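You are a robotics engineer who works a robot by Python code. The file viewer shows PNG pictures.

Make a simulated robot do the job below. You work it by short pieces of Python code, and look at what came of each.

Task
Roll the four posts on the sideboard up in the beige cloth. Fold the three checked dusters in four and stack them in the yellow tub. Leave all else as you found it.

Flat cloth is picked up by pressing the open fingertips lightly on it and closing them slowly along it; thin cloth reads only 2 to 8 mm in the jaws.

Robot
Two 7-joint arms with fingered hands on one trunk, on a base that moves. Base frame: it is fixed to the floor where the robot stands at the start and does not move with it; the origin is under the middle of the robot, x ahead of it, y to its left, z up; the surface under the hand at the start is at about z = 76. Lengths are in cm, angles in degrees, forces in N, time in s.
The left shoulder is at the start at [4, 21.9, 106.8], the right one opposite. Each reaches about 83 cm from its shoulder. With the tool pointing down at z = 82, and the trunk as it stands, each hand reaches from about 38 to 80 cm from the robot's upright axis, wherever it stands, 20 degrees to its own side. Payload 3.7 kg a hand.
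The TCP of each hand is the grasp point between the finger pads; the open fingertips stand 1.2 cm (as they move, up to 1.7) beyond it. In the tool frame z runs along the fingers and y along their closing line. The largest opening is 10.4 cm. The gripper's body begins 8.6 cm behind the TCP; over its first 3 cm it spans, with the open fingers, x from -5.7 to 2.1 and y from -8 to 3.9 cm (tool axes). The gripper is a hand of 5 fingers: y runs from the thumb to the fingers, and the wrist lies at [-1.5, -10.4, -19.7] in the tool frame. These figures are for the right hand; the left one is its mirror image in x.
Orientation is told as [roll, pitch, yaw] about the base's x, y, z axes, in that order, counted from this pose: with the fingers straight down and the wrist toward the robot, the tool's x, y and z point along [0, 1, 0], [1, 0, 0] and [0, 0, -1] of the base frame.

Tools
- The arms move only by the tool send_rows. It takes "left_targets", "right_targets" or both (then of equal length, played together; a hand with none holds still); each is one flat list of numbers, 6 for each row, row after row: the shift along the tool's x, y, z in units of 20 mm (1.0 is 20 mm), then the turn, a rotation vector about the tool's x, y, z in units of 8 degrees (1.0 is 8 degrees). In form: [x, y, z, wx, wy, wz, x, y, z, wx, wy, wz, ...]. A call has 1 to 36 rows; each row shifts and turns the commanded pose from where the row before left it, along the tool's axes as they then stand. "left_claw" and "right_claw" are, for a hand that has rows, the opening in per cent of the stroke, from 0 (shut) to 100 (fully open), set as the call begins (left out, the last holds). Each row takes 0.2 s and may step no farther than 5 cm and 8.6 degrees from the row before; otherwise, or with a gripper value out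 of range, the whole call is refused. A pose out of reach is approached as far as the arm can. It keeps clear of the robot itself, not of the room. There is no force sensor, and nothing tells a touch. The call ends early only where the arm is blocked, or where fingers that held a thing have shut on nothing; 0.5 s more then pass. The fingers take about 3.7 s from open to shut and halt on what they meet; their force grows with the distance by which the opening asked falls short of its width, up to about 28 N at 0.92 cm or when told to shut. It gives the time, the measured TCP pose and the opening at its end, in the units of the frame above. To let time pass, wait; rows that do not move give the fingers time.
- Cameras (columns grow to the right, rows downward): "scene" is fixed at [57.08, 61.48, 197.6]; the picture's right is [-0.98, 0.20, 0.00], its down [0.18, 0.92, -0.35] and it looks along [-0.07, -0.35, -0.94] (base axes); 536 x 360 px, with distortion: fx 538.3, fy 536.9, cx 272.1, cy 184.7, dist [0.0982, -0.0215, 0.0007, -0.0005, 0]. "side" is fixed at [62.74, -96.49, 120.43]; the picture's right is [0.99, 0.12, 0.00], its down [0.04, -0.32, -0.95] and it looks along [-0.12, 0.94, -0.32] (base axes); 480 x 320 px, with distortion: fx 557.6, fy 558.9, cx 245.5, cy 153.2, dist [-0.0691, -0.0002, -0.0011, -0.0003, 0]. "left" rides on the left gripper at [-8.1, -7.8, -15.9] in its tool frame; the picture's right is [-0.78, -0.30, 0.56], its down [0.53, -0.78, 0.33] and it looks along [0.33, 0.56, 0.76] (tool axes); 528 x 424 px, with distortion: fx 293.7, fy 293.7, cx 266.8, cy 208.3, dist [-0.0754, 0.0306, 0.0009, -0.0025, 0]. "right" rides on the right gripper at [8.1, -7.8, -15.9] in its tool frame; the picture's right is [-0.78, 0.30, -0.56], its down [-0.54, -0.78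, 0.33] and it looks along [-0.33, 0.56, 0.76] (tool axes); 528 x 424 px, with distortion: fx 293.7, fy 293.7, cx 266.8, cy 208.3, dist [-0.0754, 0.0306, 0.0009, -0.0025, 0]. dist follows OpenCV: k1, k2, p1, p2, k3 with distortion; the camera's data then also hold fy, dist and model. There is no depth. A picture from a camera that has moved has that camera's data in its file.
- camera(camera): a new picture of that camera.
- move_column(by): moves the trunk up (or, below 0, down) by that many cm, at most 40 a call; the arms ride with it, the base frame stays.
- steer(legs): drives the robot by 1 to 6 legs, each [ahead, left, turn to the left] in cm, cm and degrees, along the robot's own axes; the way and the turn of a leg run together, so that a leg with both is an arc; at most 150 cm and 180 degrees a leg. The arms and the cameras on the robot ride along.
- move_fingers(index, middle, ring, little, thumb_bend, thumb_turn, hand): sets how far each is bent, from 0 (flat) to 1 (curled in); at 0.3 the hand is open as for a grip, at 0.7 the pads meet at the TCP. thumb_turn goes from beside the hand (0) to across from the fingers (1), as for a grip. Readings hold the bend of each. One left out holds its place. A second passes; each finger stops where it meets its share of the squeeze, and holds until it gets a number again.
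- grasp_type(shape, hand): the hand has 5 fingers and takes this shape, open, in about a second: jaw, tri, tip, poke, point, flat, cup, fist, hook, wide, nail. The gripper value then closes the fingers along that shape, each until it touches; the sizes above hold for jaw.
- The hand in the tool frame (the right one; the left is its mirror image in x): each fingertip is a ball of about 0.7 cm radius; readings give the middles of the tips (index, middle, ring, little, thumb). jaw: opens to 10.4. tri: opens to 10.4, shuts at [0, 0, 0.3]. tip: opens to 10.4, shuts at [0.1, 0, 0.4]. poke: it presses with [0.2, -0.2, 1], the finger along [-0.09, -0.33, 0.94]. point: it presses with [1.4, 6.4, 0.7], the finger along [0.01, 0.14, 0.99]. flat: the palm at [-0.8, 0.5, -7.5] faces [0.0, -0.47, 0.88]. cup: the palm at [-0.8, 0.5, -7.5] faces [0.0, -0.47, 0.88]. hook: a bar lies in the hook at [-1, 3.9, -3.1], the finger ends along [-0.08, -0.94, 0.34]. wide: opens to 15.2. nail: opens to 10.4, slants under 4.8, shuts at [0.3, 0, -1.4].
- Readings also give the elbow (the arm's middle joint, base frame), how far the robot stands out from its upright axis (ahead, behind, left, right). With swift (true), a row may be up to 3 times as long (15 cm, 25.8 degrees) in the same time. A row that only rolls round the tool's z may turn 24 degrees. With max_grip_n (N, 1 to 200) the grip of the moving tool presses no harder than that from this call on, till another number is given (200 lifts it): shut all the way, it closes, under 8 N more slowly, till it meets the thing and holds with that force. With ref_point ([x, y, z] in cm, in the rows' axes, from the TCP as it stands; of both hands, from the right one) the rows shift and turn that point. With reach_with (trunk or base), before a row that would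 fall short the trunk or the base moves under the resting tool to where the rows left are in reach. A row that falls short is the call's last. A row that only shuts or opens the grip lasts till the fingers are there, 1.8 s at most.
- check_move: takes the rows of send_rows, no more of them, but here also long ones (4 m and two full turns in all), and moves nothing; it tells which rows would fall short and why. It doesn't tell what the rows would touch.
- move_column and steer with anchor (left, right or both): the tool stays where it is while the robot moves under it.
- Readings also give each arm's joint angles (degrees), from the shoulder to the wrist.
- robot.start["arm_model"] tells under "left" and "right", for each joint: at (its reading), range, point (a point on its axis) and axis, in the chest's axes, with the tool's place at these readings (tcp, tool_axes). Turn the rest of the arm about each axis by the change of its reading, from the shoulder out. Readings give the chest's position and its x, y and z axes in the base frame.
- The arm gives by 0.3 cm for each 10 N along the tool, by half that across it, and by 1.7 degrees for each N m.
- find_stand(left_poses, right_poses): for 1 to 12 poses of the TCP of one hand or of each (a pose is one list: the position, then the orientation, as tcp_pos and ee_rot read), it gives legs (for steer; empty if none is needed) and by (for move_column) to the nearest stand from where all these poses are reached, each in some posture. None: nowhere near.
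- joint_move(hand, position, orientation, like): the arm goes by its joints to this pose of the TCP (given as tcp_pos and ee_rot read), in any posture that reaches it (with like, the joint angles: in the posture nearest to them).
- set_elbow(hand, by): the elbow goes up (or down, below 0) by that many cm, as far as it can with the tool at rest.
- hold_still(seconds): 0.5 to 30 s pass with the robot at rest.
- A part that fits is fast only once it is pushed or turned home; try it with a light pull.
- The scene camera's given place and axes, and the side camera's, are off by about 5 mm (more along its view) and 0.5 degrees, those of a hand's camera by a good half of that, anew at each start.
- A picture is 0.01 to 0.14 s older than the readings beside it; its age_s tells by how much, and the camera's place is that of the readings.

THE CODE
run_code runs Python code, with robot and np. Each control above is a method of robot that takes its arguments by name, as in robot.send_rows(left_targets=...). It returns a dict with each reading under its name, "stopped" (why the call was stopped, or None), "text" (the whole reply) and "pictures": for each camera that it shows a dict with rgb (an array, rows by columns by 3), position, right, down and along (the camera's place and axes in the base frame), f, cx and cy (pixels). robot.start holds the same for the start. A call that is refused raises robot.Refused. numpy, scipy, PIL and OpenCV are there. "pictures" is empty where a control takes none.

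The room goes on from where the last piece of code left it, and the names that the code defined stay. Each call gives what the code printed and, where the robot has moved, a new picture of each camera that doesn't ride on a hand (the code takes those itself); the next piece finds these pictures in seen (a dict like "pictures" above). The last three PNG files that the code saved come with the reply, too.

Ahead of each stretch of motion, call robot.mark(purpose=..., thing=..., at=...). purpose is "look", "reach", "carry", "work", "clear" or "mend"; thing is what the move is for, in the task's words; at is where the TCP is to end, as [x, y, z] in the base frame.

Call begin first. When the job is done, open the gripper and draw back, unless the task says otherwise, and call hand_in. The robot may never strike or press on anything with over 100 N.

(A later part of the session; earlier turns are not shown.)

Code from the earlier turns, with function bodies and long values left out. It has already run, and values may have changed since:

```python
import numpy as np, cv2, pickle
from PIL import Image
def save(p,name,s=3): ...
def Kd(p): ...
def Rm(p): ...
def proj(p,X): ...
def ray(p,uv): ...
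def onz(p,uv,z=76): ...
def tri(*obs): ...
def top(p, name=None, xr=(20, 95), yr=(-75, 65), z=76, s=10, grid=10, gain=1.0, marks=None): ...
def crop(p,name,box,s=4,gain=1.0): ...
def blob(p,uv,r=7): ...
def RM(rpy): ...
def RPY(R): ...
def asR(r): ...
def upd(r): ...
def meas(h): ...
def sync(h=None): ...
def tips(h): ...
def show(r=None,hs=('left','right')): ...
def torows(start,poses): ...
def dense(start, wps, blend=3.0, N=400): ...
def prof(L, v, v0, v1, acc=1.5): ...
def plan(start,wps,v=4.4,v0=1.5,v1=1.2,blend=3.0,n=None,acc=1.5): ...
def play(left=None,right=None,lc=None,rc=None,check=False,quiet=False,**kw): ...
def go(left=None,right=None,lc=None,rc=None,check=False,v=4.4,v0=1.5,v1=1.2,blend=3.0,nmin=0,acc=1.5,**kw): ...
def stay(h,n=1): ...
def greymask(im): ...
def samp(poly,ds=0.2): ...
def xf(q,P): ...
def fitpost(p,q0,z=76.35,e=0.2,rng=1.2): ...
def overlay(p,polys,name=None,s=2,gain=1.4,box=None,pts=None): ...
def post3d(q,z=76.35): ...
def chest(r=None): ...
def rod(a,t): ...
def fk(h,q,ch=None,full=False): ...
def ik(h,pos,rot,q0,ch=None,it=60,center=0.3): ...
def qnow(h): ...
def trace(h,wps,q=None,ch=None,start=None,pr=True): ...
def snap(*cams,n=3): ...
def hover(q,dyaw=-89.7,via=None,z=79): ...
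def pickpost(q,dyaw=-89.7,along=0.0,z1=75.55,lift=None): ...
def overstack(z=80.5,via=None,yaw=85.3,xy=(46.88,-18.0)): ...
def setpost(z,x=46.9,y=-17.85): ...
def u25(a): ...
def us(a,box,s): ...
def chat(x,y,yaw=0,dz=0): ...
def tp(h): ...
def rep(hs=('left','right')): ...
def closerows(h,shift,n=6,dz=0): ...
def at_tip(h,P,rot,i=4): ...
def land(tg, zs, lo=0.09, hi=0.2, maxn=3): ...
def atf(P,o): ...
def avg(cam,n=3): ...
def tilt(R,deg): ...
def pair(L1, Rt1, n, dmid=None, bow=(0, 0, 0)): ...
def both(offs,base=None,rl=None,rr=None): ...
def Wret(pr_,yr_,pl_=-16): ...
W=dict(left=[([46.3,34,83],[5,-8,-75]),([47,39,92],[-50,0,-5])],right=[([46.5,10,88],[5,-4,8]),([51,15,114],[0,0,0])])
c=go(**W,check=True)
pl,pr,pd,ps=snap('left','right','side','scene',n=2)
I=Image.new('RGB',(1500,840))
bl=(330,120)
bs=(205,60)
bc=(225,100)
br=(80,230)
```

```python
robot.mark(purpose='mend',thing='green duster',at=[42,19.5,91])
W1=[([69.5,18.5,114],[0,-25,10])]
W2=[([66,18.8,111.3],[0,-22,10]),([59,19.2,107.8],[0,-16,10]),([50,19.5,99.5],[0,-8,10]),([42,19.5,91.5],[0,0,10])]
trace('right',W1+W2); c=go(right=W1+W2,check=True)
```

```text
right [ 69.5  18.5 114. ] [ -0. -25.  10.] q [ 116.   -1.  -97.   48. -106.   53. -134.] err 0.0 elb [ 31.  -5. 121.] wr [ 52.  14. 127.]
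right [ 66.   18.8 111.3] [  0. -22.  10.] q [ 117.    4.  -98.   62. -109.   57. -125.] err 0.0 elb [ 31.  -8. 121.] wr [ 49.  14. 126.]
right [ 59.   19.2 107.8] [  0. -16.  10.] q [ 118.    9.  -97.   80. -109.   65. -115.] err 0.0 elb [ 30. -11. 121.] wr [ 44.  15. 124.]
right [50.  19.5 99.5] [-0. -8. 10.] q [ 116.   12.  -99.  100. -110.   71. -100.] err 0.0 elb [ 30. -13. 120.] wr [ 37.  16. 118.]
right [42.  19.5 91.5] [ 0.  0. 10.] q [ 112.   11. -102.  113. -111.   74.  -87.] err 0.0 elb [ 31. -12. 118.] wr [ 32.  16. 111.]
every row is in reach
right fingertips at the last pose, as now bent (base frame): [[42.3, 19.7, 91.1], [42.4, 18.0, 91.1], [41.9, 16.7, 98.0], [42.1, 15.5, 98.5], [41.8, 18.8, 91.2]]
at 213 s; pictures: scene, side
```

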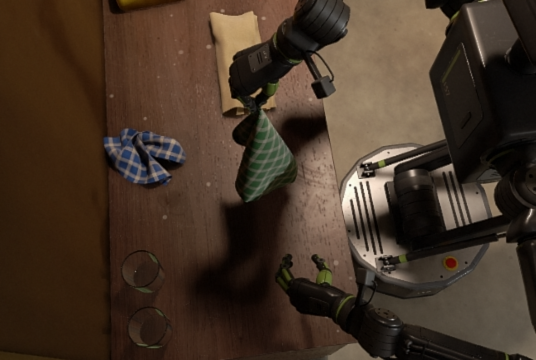

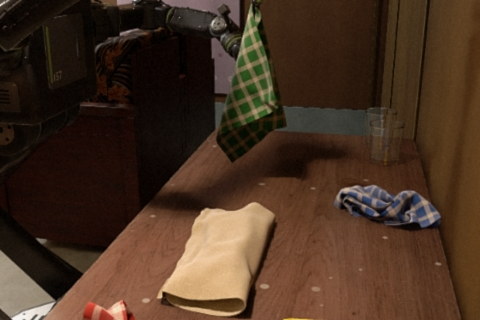

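```python
go(right=W1,v=2.4,v0=0.7,v1=0.5,acc=0.5)
go(right=W2[:3],v=2.2,v0=0.7,v1=1.0,acc=0.6)
pl,pr,pd,ps=snap('left','right','side','scene',n=1); overlay(pl,[],'l.png',2,1.3,pts=tp('left')); top(ps,'t.png',xr=(32,80),yr=(-5,45),z=76.6,s=18,grid=5,gain=1.4); crop(pd,'s.png',(180,20,400,220),4,1.3)
```

```text
t 215.8 stopped None base [0.24, 16.29, -4.3] chest z 106.6
  right [69.46, 18.32, 114.01] [-0.1, -24.8, 9.8] gap 0.0 err [-0.04 -0.18  0.01] q [109.6, -0.5, -80.4, 49.6, -120.2, 60.8, -137.0] elb [32.51, -5.91, 117.58]
t 219.1 stopped None base [0.24, 16.29, -4.3] chest z 106.47
  right [49.96, 19.24, 99.51] [-0.1, -8.2, 10.2] gap 0.0 err [-0.04 -0.26  0.01] q [103.4, 13.4, -84.1, 101.1, -118.9, 83.5, -105.4] elb [32.48, -13.53, 114.0]
at 220 s; pictures: scene, side, l.png, t.png, s.png
```

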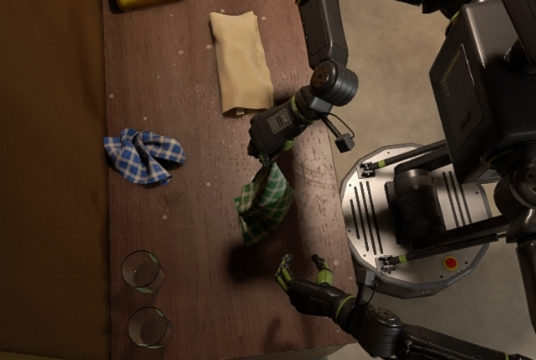

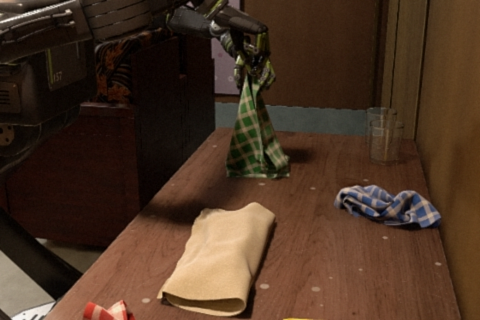

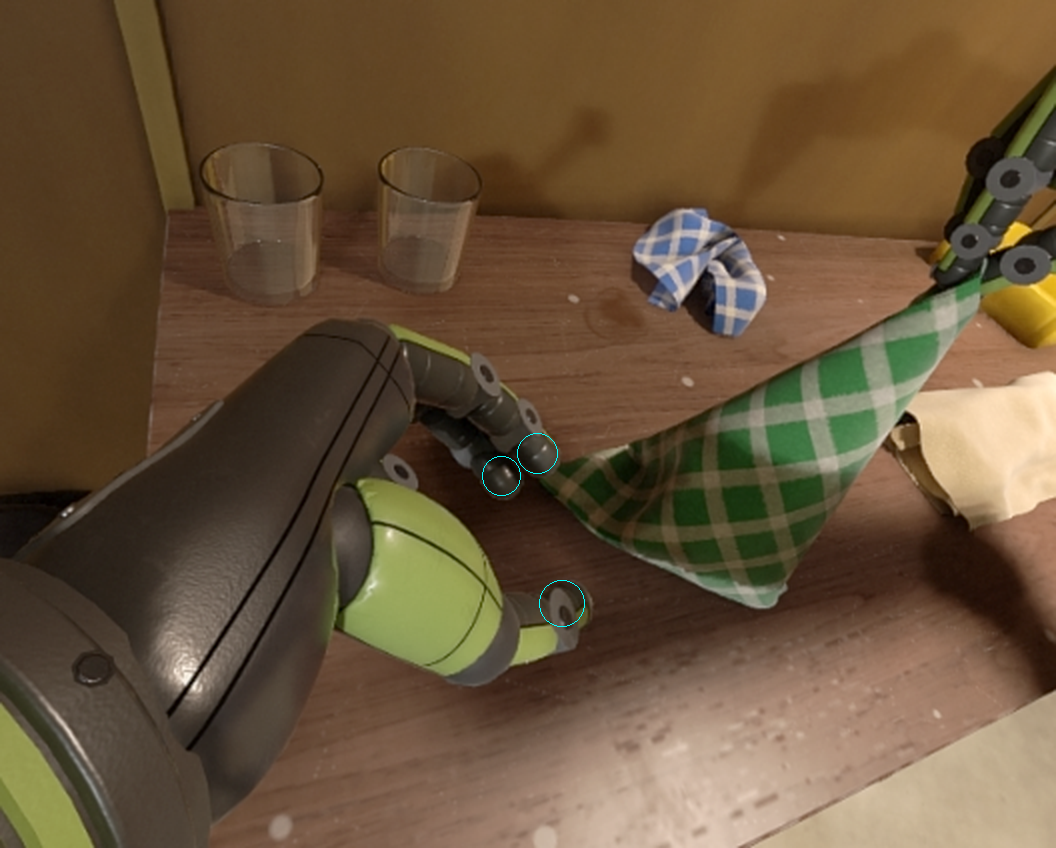

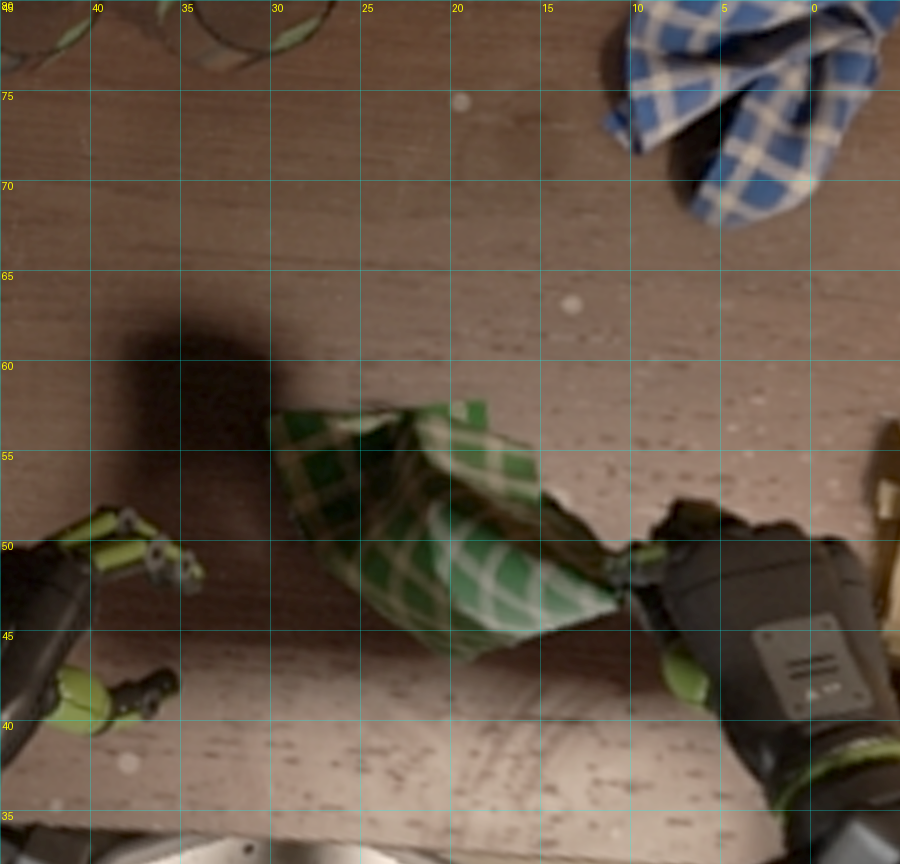

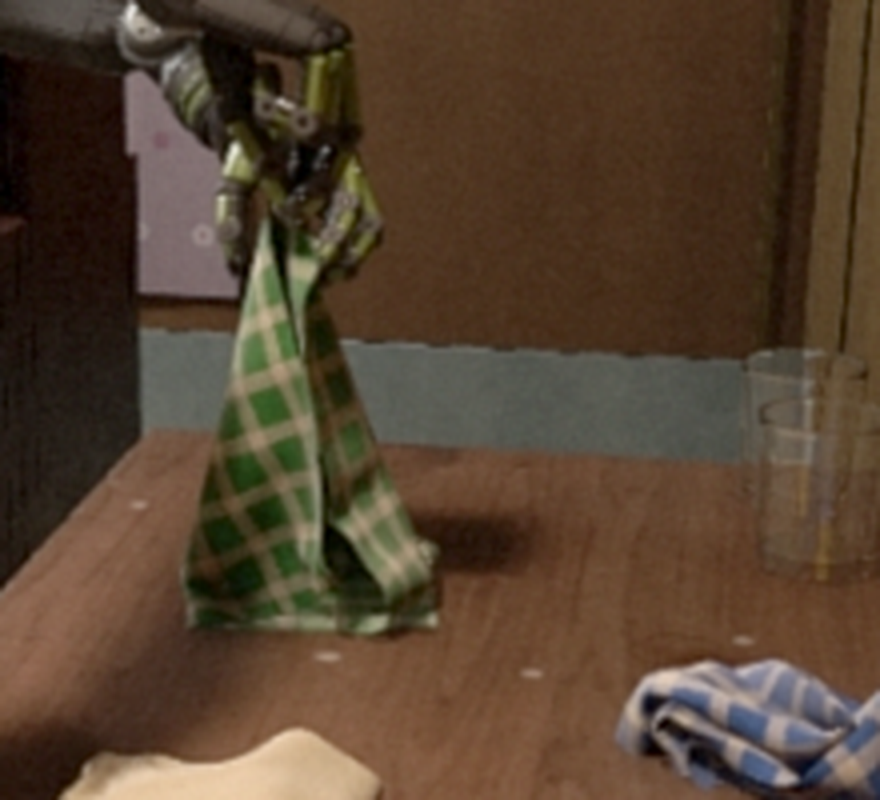

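```python
pl,pr,pd,ps=snap('left','right','side','scene',n=4)
crop(pd,'s.png',(215,65,305,190),8,1.6)
crop(ps,'t.png',(222,150,305,255),9,1.7)
overlay(pr,[],'r.png',4,1.4,box=(60,170,320,390),pts=tp('right'))
```

```text
at 220 s; pictures: s.png, t.png, r.png
```

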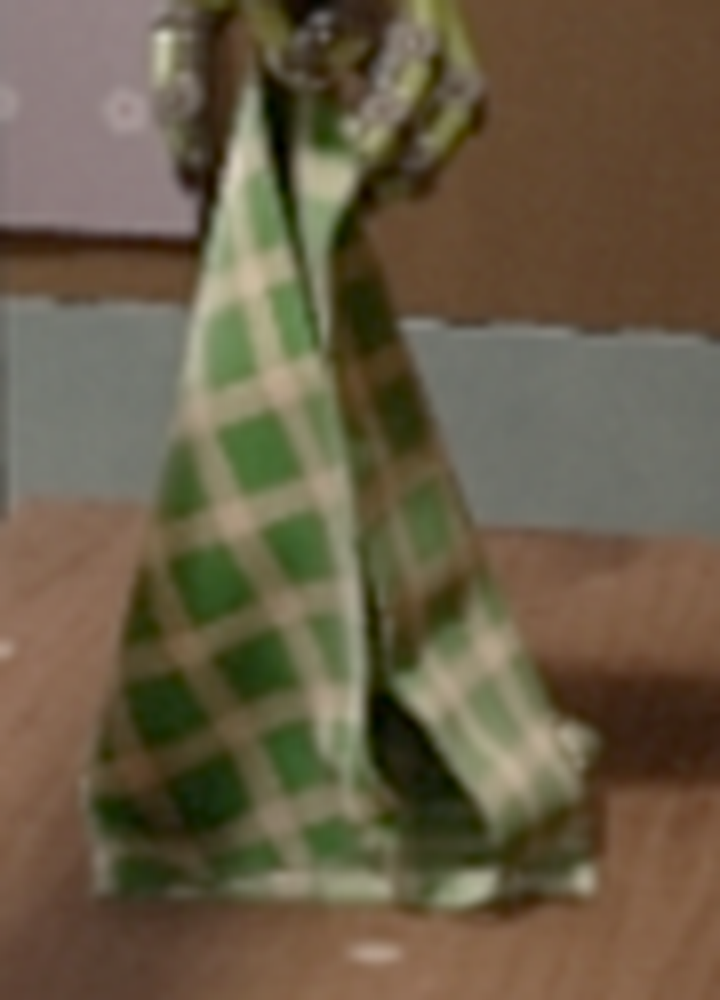

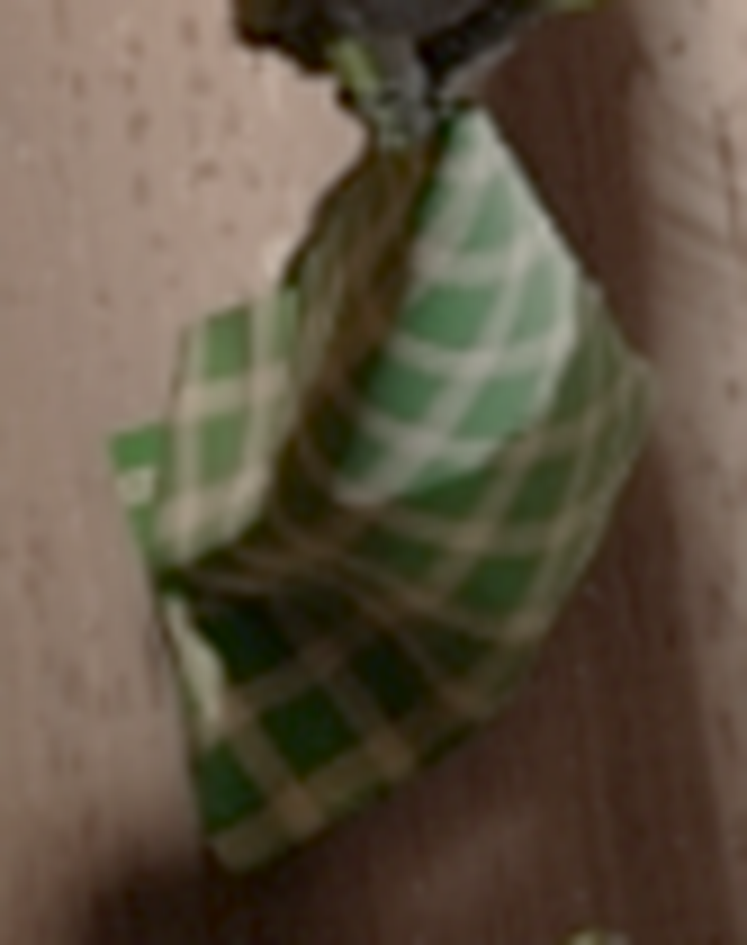

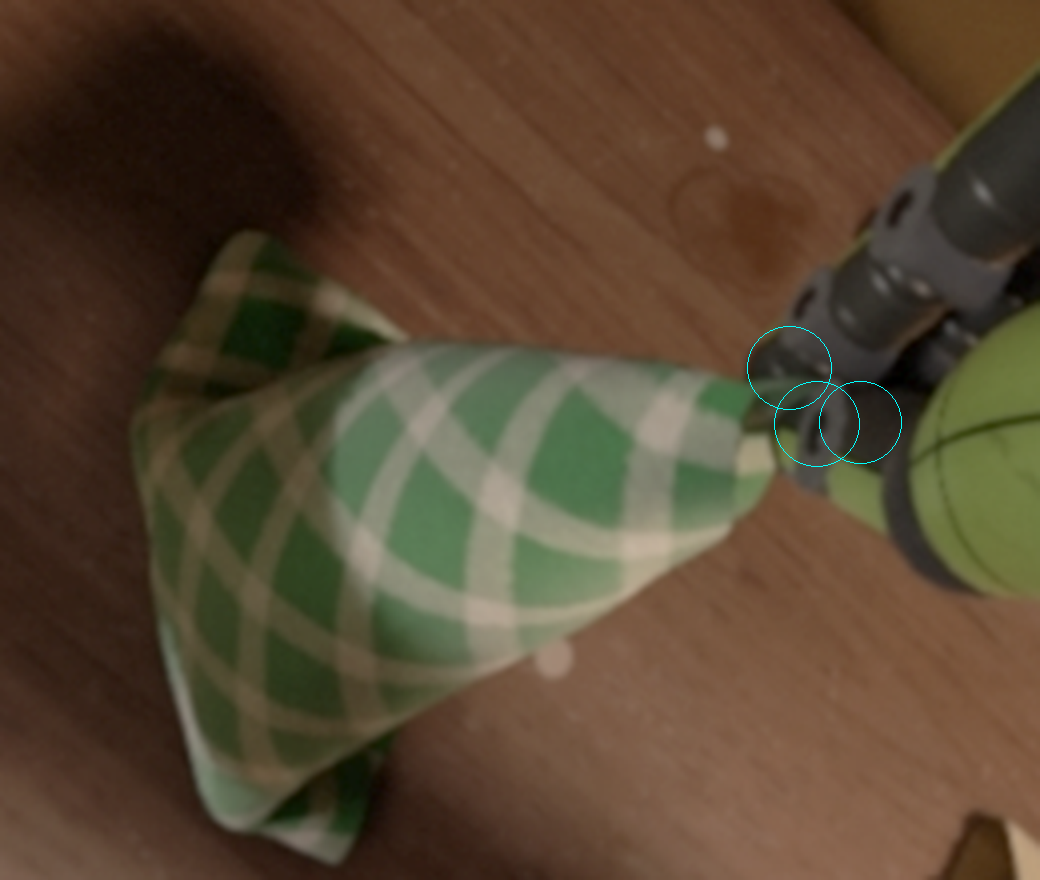

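```python
bs=(215,65);bc=(222,150)
for a,b in [((185,330),(500,850)),((275,250),(460,895)),((108,432),(597,885)),((230,870),(597,740)),((262,385),(450,680)),((175,530),(540,750)),((190,395),(510,810))]:
    print(a,b,tri((ps,us(a,bc,9)),(pd,us(b,bs,8))))
print(onz(pr,us((340,862),(60,170),4),76.5))
```

```text
(185, 330) (500, 850) (array([55.34, 16.05, 78.08]), [0.12, 0.12])
(275, 250) (460, 895) (array([53.5 , 14.13, 77.51]), [1.04, 1.04])
(108, 432) (597, 885) (array([57.86, 17.89, 76.48]), [0.16, 0.16])
(230, 870) (597, 740) (array([57.04, 30.22, 76.39]), [0.36, 0.36])
(262, 385) (450, 680) (array([53.7 , 19.31, 81.75]), [0.08, 0.08])
(175, 530) (540, 750) (array([56.31, 21.75, 78.97]), [0.15, 0.15])
(190, 395) (510, 810) (array([55.5 , 18.03, 78.51]), [0.08, 0.08])
[44.65980824 16.03953516 76.5       ]
at 220 s; pictures: none, as the robot has not moved
```

```python
robot.mark(purpose='mend',thing='green duster',at=[52,13,114])
go(right=[([51,17,107],[0,-3,5]),([52,13,114],[0,0,-5])],v=2.0,v0=0.8,v1=0.5,acc=0.5)
upd(robot.hold_still(seconds=0.6))
pl,pr,pd,ps=snap('left','right','side','scene',n=2)
crop(pd,'s.png',(200,0,310,180),6,1.6)
crop(ps,'t.png',(215,90,315,215),8,1.7)
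overlay(pl,[],'l.png',2,1.3,pts=tp('left'))
```

```text
t 222.6 stopped None base [0.24, 16.29, -4.3] chest z 106.47
  right [51.92, 12.72, 114.06] [-0.1, 0.0, -4.8] gap 0.0 err [-0.08 -0.28  0.06] q [117.8, 11.3, -76.7, 76.2, -101.8, 98.9, -116.7] elb [29.81, -12.2, 121.59]
at 225 s; pictures: scene, side, s.png, t.png, l.png
```

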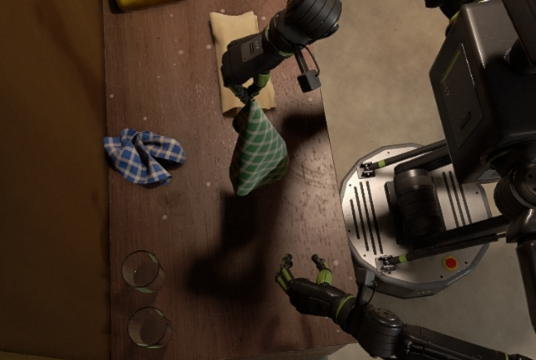

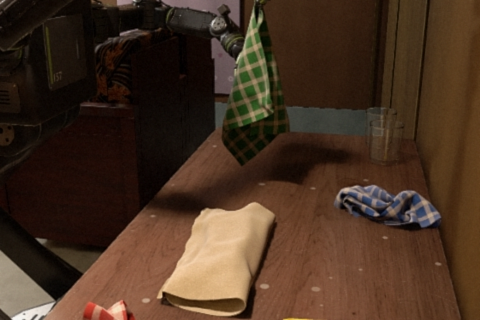

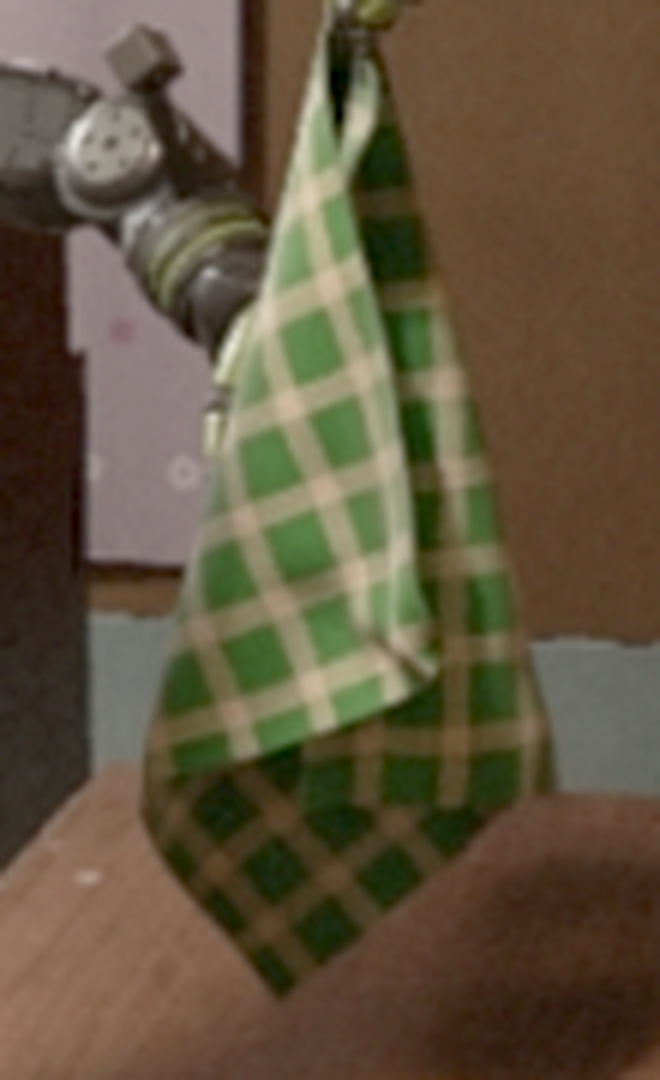

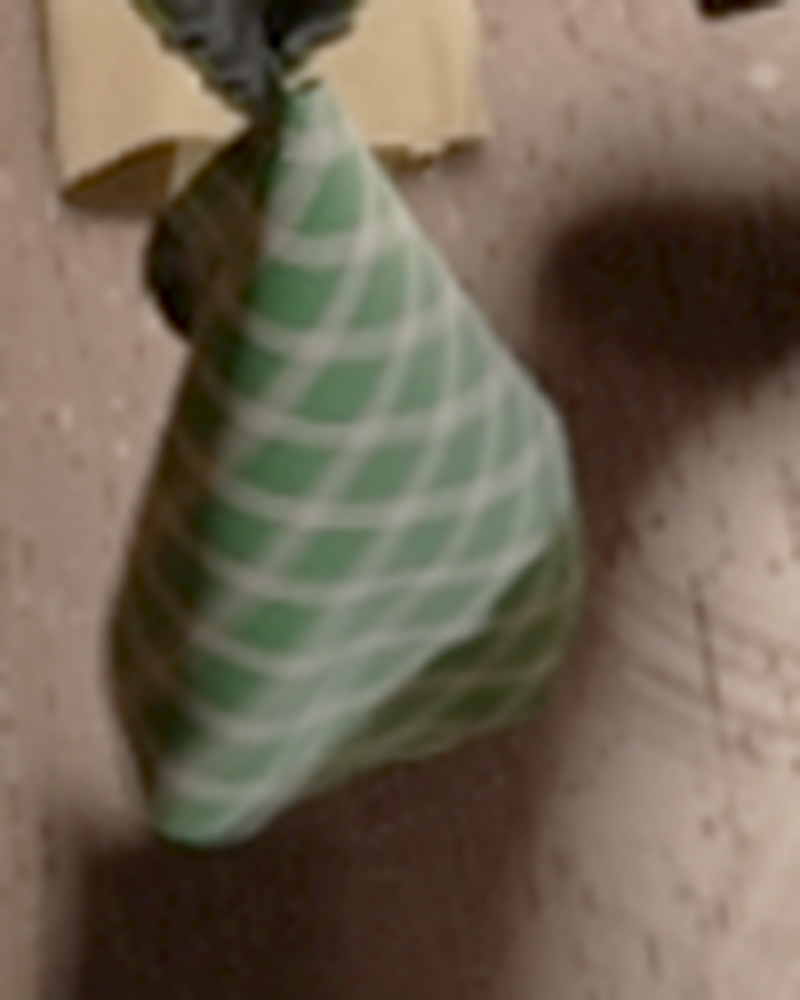

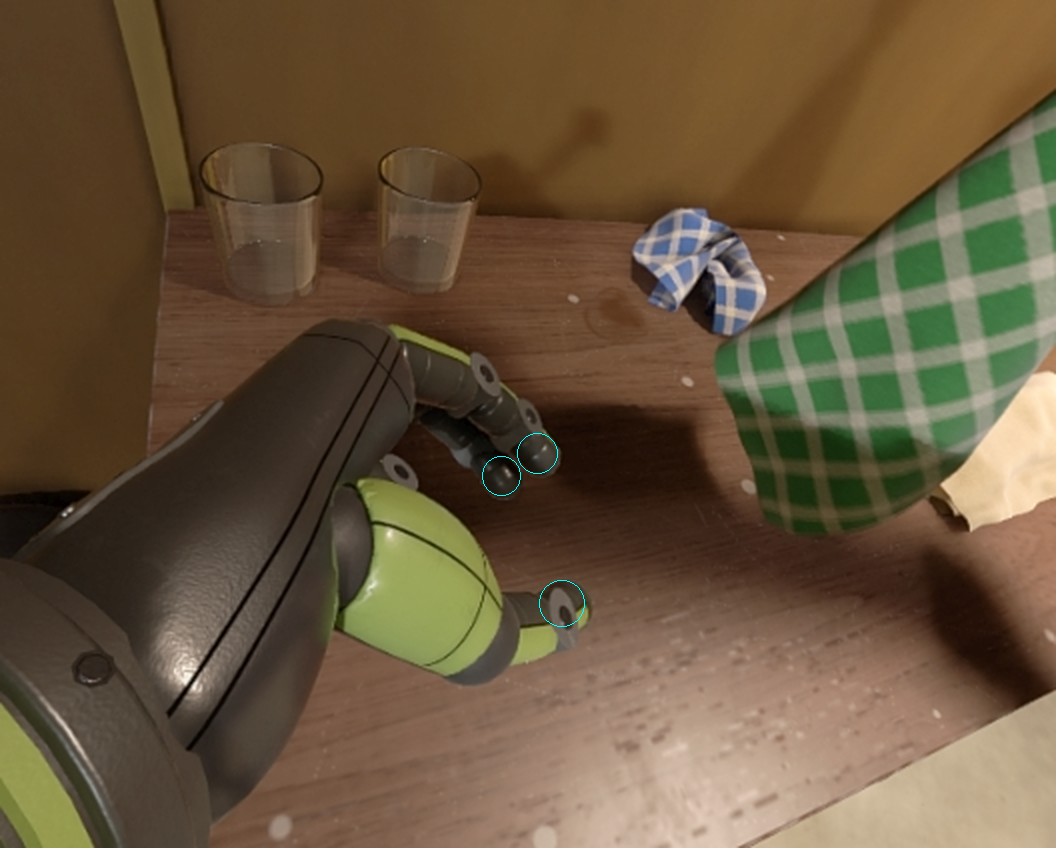

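```python
for pos,y in [([46,16,113],50),([46,16,113],60),([44,20,112],60),([44,20,112],70)]:
    trace('right',[(pos,[0,0,y])]); c=go(right=[(pos,[0,0,y])],check=True)
```

```text
right [ 46  16 113] [ 0.  0. 50.] q [ 113.   20.  -72.   85.  -80.   81. -162.] err 0.0 elb [ 30. -17. 119.] wr [ 40.   7. 133.]
every row is in reach
right fingertips at the last pose, as now bent (base frame): [[45.9, 16.3, 112.6], [47.1, 15.1, 112.6], [47.6, 13.8, 119.5], [48.5, 13.0, 120.0], [46.1, 15.3, 112.7]]
right [ 46  16 113] [ 0.  0. 60.] q [ 108.   17.  -64.   81.  -80.   85. -171.] err 0.7 elb [ 31. -16. 117.] wr [ 42.   6. 133.]
every row is in reach
right fingertips at the last pose, as now bent (base frame): [[45.8, 16.3, 112.6], [47.2, 15.3, 112.6], [47.9, 14.1, 119.5], [48.9, 13.5, 120.0], [46.2, 15.3, 112.7]]
right [ 44  20 112] [ 0.  0. 60.] q [ 110.   14.  -69.   84.  -79.   81. -168.] err 0.0 elb [ 31. -14. 118.] wr [ 40.  10. 132.]
every row is in reach
right fingertips at the last pose, as now bent (base frame): [[43.8, 20.3, 111.6], [45.2, 19.3, 111.6], [45.9, 18.1, 118.5], [46.9, 17.5, 119.0], [44.2, 19.3, 111.7]]
right [ 44  20 112] [ 0.  0. 70.] q [ 103.   11.  -59.   81.  -82.   88. -171.] err 2.0 elb [ 33. -12. 115.] wr [ 42.  10. 132.]
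right hand would fall short: row 11 (row 11: joint 7 at its end (1 is at the shoulder); short by 0.6 cm and 4.0 degrees; another posture of the arm reaches the last pose; with reach_with the robot looks for a place from which the rows are in reach)
right fingertips at the last pose, as now bent (base frame): [[43.7, 20.3, 111.6], [45.3, 19.5, 111.6], [46.1, 18.5, 118.5], [47.3, 18.0, 119.0], [44.2, 19.4, 111.7]]
at 228 s; pictures: scene, side
```

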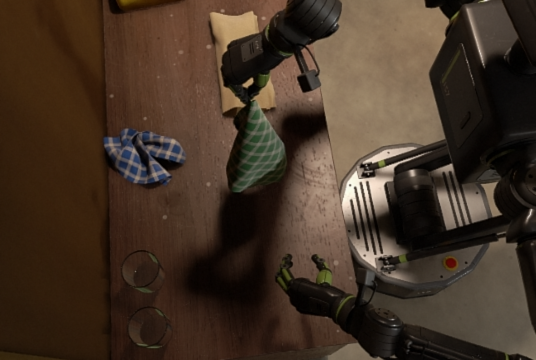

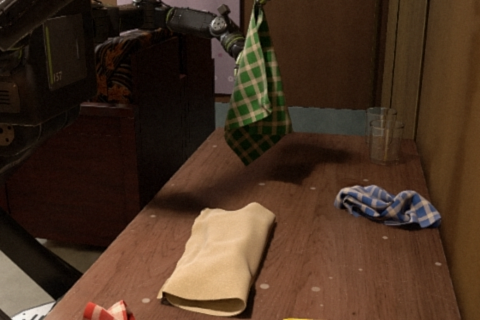

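```python
robot.mark(purpose='mend',thing='green duster',at=[57,32,94])
W=dict(left=[([57,32,94],[-58,0,-25])],right=[([45,16,113.5],[0,0,58])])
c=go(**W,check=True)
if 'every row' in c['text']:
    go(**W,v=2.6,v0=0.8,v1=0.6,acc=0.6,nmin=14)
    upd(robot.hold_still(seconds=1.0))
    pl,pr,pd,ps=snap('left','right','side','scene',n=1)
    crop(pd,'s.png',(170,0,290,180),6,1.6)
    crop(ps,'t.png',(235,90,335,225),8,1.7)
    overlay(pl,[],'l.png',2,1.3,pts=tp('left'))
```

```text
every row is in reach
left fingertips at the last pose, as now bent (base frame): [[58.9, 30.2, 94.5], [59.4, 31.0, 93.1], [58.9, 37.7, 94.9], [59.2, 38.8, 94.3], [54.5, 32.9, 93.8]]
right fingertips at the last pose, as now bent (base frame): [[44.8, 16.3, 113.1], [46.2, 15.3, 113.1], [46.8, 14.0, 120.0], [47.8, 13.4, 120.5], [45.1, 15.3, 113.2]]
t 232.0 stopped None base [0.24, 16.29, -4.3] chest z 106.63
  left [56.98, 31.98, 94.06] [-58.0, -0.3, -24.7] gap 3.55 err [-0.02 -0.02  0.06] q [80.2, 56.7, -80.6, 75.7, 143.4, -54.2, -1.7] elb [26.8, 61.81, 103.69]
  right [44.95, 15.72, 113.49] [0.0, 0.0, 58.1] gap 0.0 err [-0.05 -0.28 -0.01] q [106.9, 18.0, -61.3, 84.9, -82.2, 87.8, -168.9] elb [30.99, -16.2, 116.49]
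at 233 s; pictures: scene, side, s.png, t.png, l.png
```

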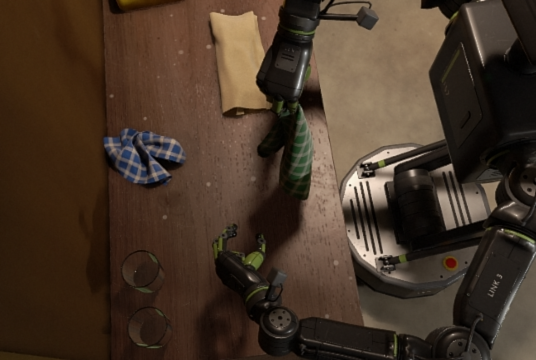

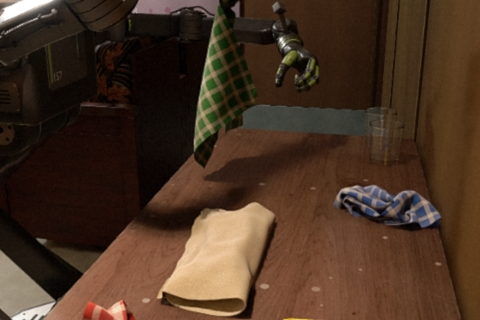

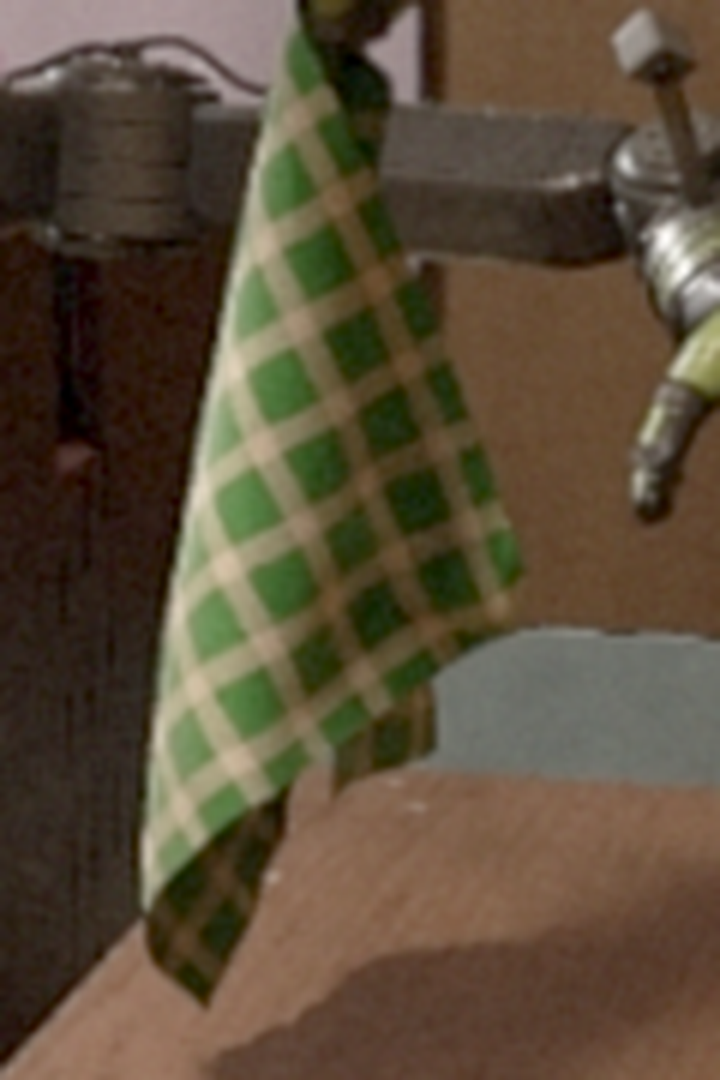

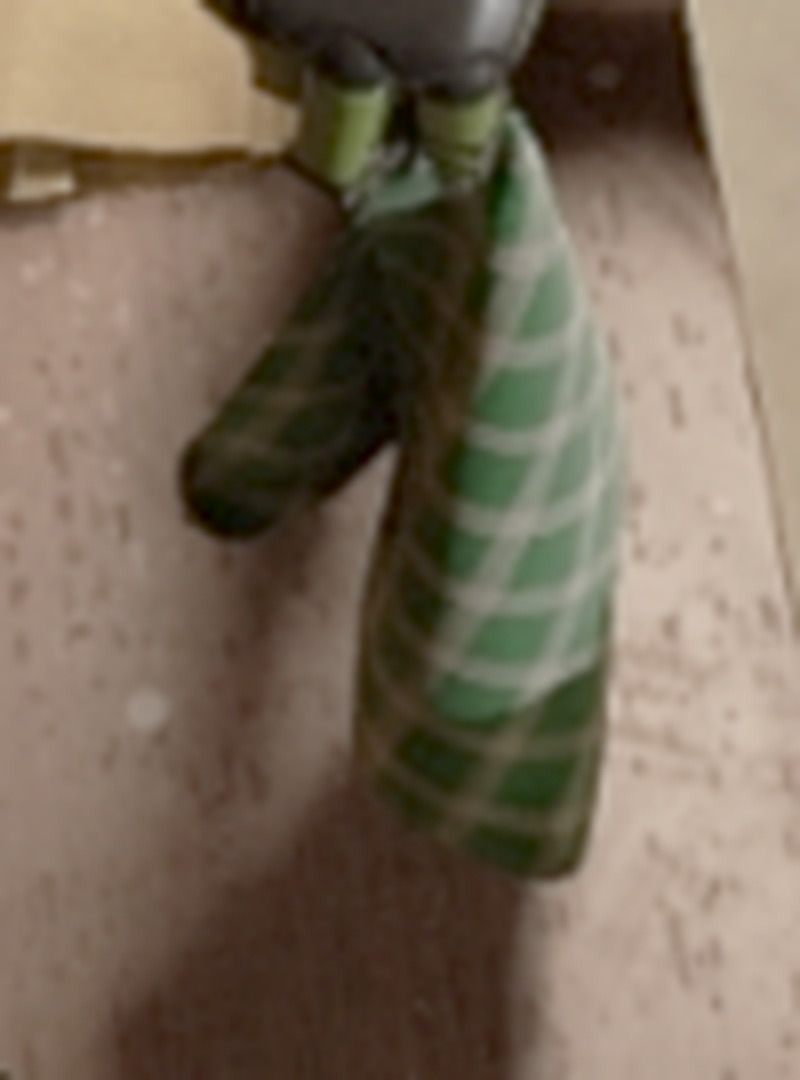

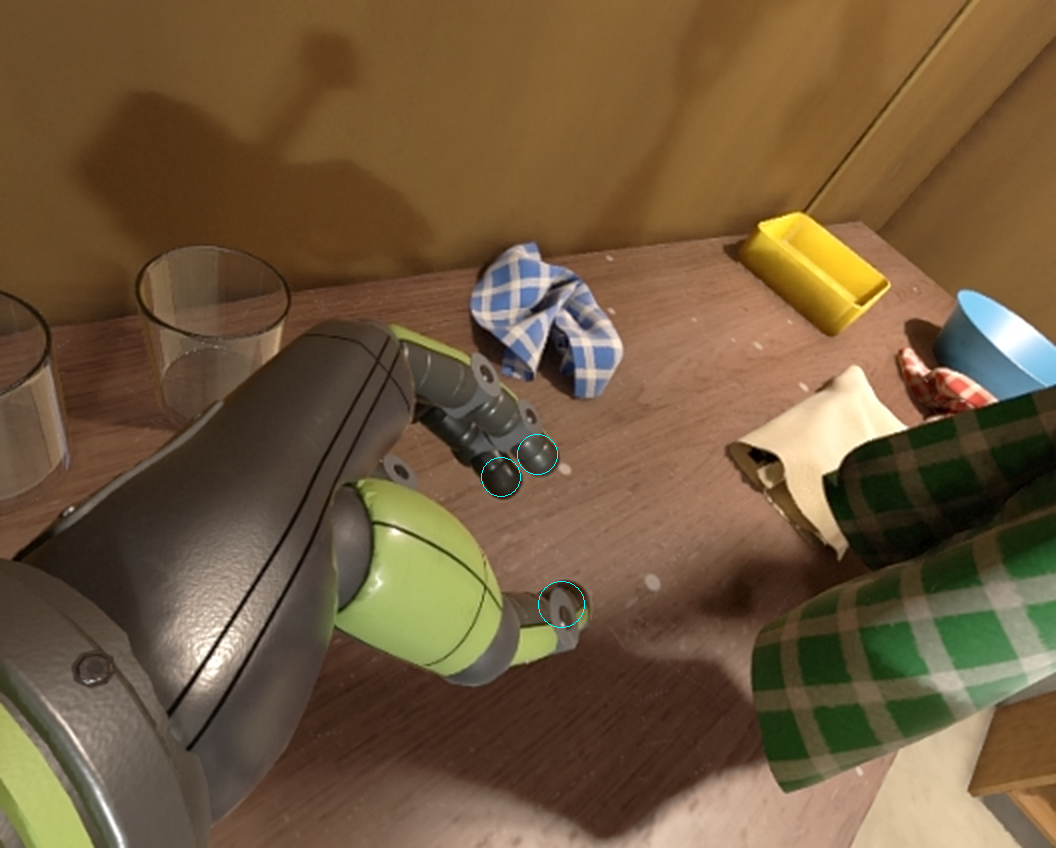

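```python
pl,pr,pd,ps=snap('left','right','side','scene',n=3)
crop(pl,'l.png',(395,180,528,300),8,2.2); crop(pd,'s.png',(220,55,270,125),13,2.0)
I=Image.new('RGB',(1500,840)); I.paste(crop(pr,None,(100,180,300,400),3.8,1.8),(0,0)); I.paste(crop(ps,None,(250,110,295,165),15,2.2),(780,0)); I.save('t.png')
```

```text
at 233 s; pictures: l.png, s.png, t.png
```

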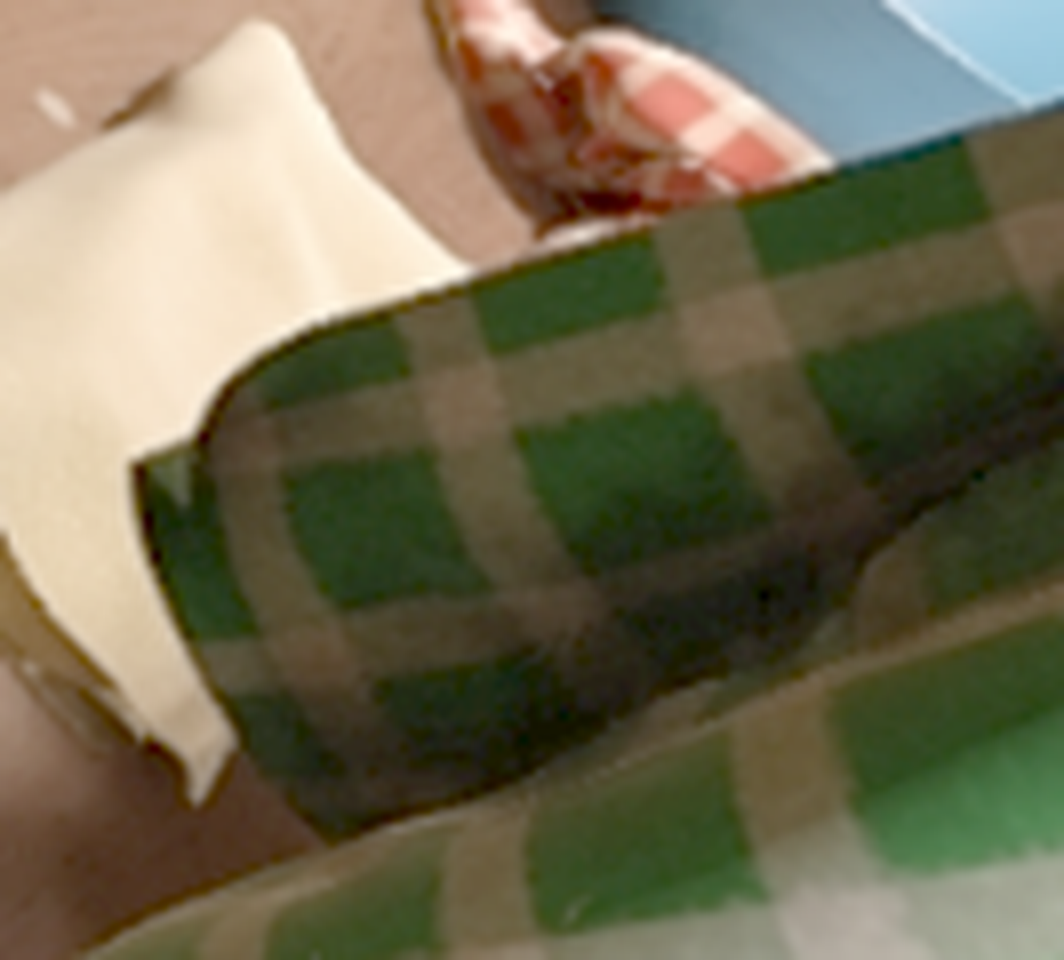

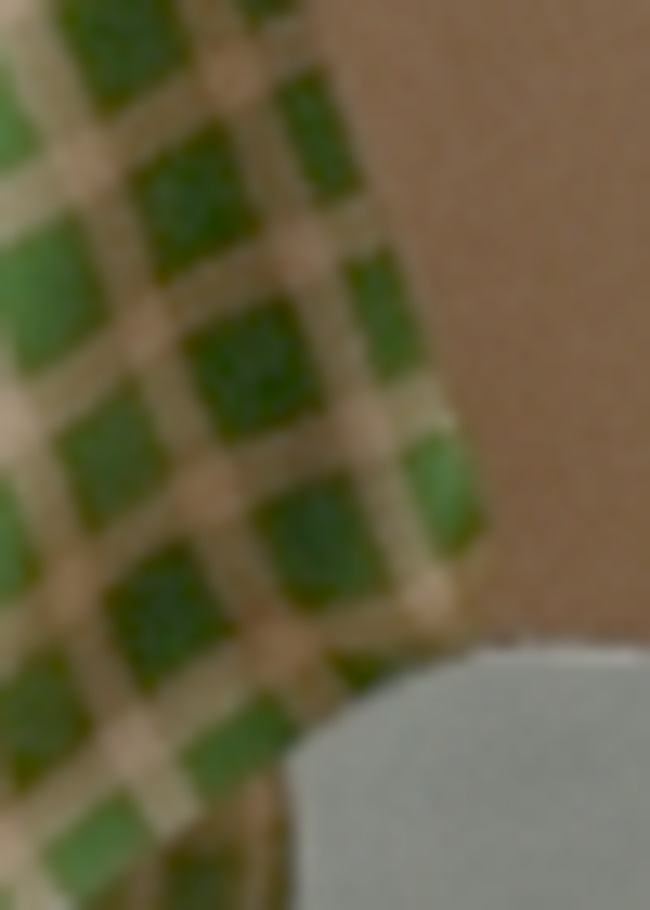

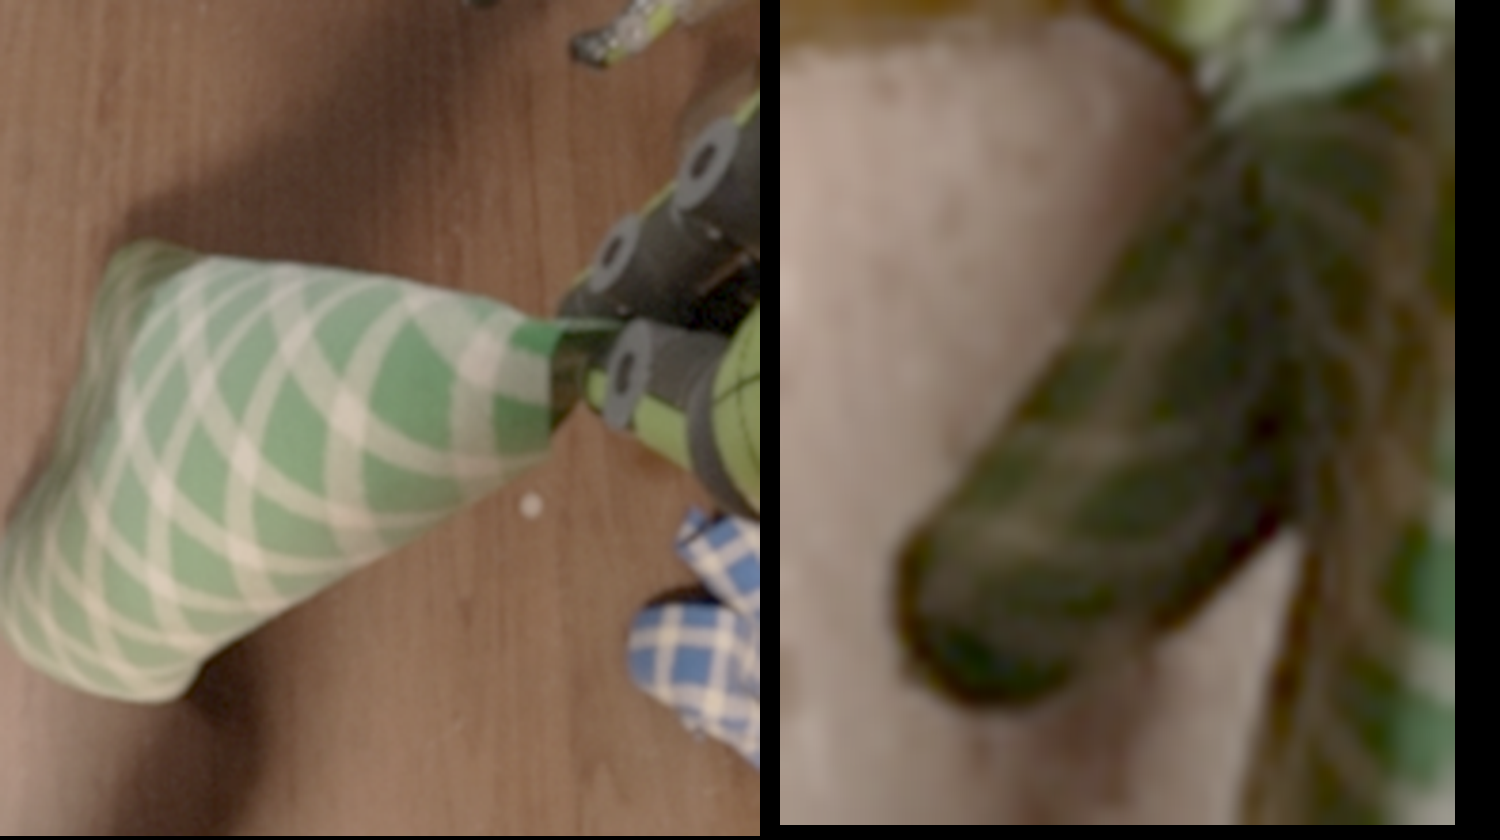

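```python
bl=(395,180);bs=(220,55)
Q={}
for n,a,b in [('11',(245,440),(432,595)),('12',(462,410),(365,425)),('13',(735,325),(297,250)),('21',(305,650),(285,645)),('22',(555,600),(205,490)),('e2',(432,300),(425,395)),('tip',(135,468),(450,640))]:
    Q[n],e=tri((pl,us(a,bl,8)),(pd,us(b,bs,13))); print(n,Q[n],e, ((proj(ps,Q[n])-(250,110)+.5)*15+[780,0]).round())
nn=np.cross(Q['11']-Q['21'],Q['12']-Q['11']); print(nn/np.linalg.norm(nn))
for rot in ([-50,0,-65],[-55,0,-50],[-55,0,-40],[-45,0,-55]):
    trace('left',[(Q['11']+[3,3,2],rot),(Q['11'],rot)])
```

```text
11 [50.37 14.42 93.81] [0.06, 0.06] [929. 591.]
12 [49.21 15.11 96.35] [0.06, 0.06] [1017.  544.]
13 [48.18 15.   99.1 ] [0.1, 0.1] [1088.  437.]
21 [48.   15.18 92.72] [0.14, 0.14] [1105.  640.]
22 [46.78 14.77 95.27] [0.14, 0.14] [1184.  523.]
e2 [50.26 14.69 96.93] [0.11, 0.11] [936. 512.]
tip [50.8  15.09 92.89] [0.28, 0.28] [910. 665.]
[-0.34395707 -0.93399892  0.09664136]
left [53.4 17.4 95.8] [-50.   0. -65.] q [ 77.  18. -50.  47. 115. -95. -12.] err 0.0 elb [ 37.  44. 101.] wr [ 64.  34. 107.]
left [50.4 14.4 93.8] [-50.  -0. -65.] q [ 71.  19. -50.  60. 113. -88.  -6.] err 0.0 elb [36. 45. 98.] wr [ 61.  31. 105.]
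left [53.4 17.4 95.8] [-55.   0. -50.] q [ 67.  26. -44.  65. 111. -82.   5.] err 0.0 elb [34. 48. 97.] wr [ 60.  36. 106.]
left [50.4 14.4 93.8] [-55.   0. -50.] q [ 61.  25. -42.  75. 107. -78.  11.] err 0.0 elb [33. 48. 94.] wr [ 57.  33. 104.]
left [53.4 17.4 95.8] [-55.   0. -40.] q [ 63.  31. -44.  77. 107. -72.  16.] err 0.0 elb [33. 51. 95.] wr [ 56.  37. 106.]
left [50.4 14.4 93.8] [-55.   0. -40.] q [ 57.  30. -42.  86. 100. -69.  22.] err 0.0 elb [32. 51. 93.] wr [ 53.  34. 104.]
left [53.4 17.4 95.8] [-45.   0. -55.] q [ 73.  26. -50.  65. 110. -83.  -0.] err 0.0 elb [35. 48. 99.] wr [ 60.  35. 109.]
left [50.4 14.4 93.8] [-45.  -0. -55.] q [ 68.  26. -50.  75. 106. -78.   6.] err 0.0 elb [35. 48. 97.] wr [ 57.  32. 107.]
at 233 s; pictures: none, as the robot has not moved
```

```python
Rl=RM([-72,0,-66]); G=np.array([49.9,14.7,94.4]); T=G-Rl[:,2]*0.35
robot.mark(purpose='reach',thing='green duster',at=[float(x) for x in T])
Wl=[([57,23,95.3],[-66,0,-52]),(T-Rl[:,2]*4,Rl)]
trace('left',Wl+[(T,Rl)]); c=go(left=Wl+[(T,Rl)],check=True)
if 'every row' in c['text']:
    go(left=Wl,v=3.2,v0=1.0,v1=0.7,lc=32)
    pl,pd=snap('left','side',n=2); overlay(pl,[],'l.png',4,1.9,box=(220,170,450,360),pts=tp('left')); overlay(pd,[],'s.png',9,1.7,box=(210,45,310,135),pts=tp('left')); print(tips('left')[[0,1,4]].round(2))
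```

```text
left [57.  23.  95.3] [-66.  -0. -52.] q [ 72.  19. -37.  34. 113. -98.  -9.] err 0.0 elb [36. 45. 99.] wr [ 65.  43. 102.]
left [53.7 16.4 95.7] [-72.   0. -66.] q [  81.    2.  -28.    8.  101. -110.  -19.] err 0.2 elb [ 38.  36. 103.] wr [ 67.  34. 100.]
left [50.2 14.8 94.5] [-72.   0. -66.] q [  67.   12.  -39.   43.  117. -100.   -3.] err 0.0 elb [36. 41. 96.] wr [64. 32. 99.]
every row is in reach
left fingertips at the last pose, as now bent (base frame): [[50.6, 12.3, 95.2], [51.1, 12.4, 93.6], [55.4, 17.9, 93.9], [56.2, 18.5, 93.1], [48.9, 17.1, 94.3]]
t 235.6 stopped None base [0.24, 16.29, -4.3] chest z 106.59
  left [53.74, 16.38, 95.8] [-71.9, -0.1, -65.8] gap 3.43 err [ 0.06 -0.    0.06] q [82.3, 6.1, -68.9, 12.5, 142.7, -105.9, -19.0] elb [37.59, 37.02, 103.12]
[[54.17 13.94 96.48]
 [54.72 14.32 94.76]
 [52.51 18.49 95.7 ]]
at 236 s; pictures: scene, side, l.png, s.png
```

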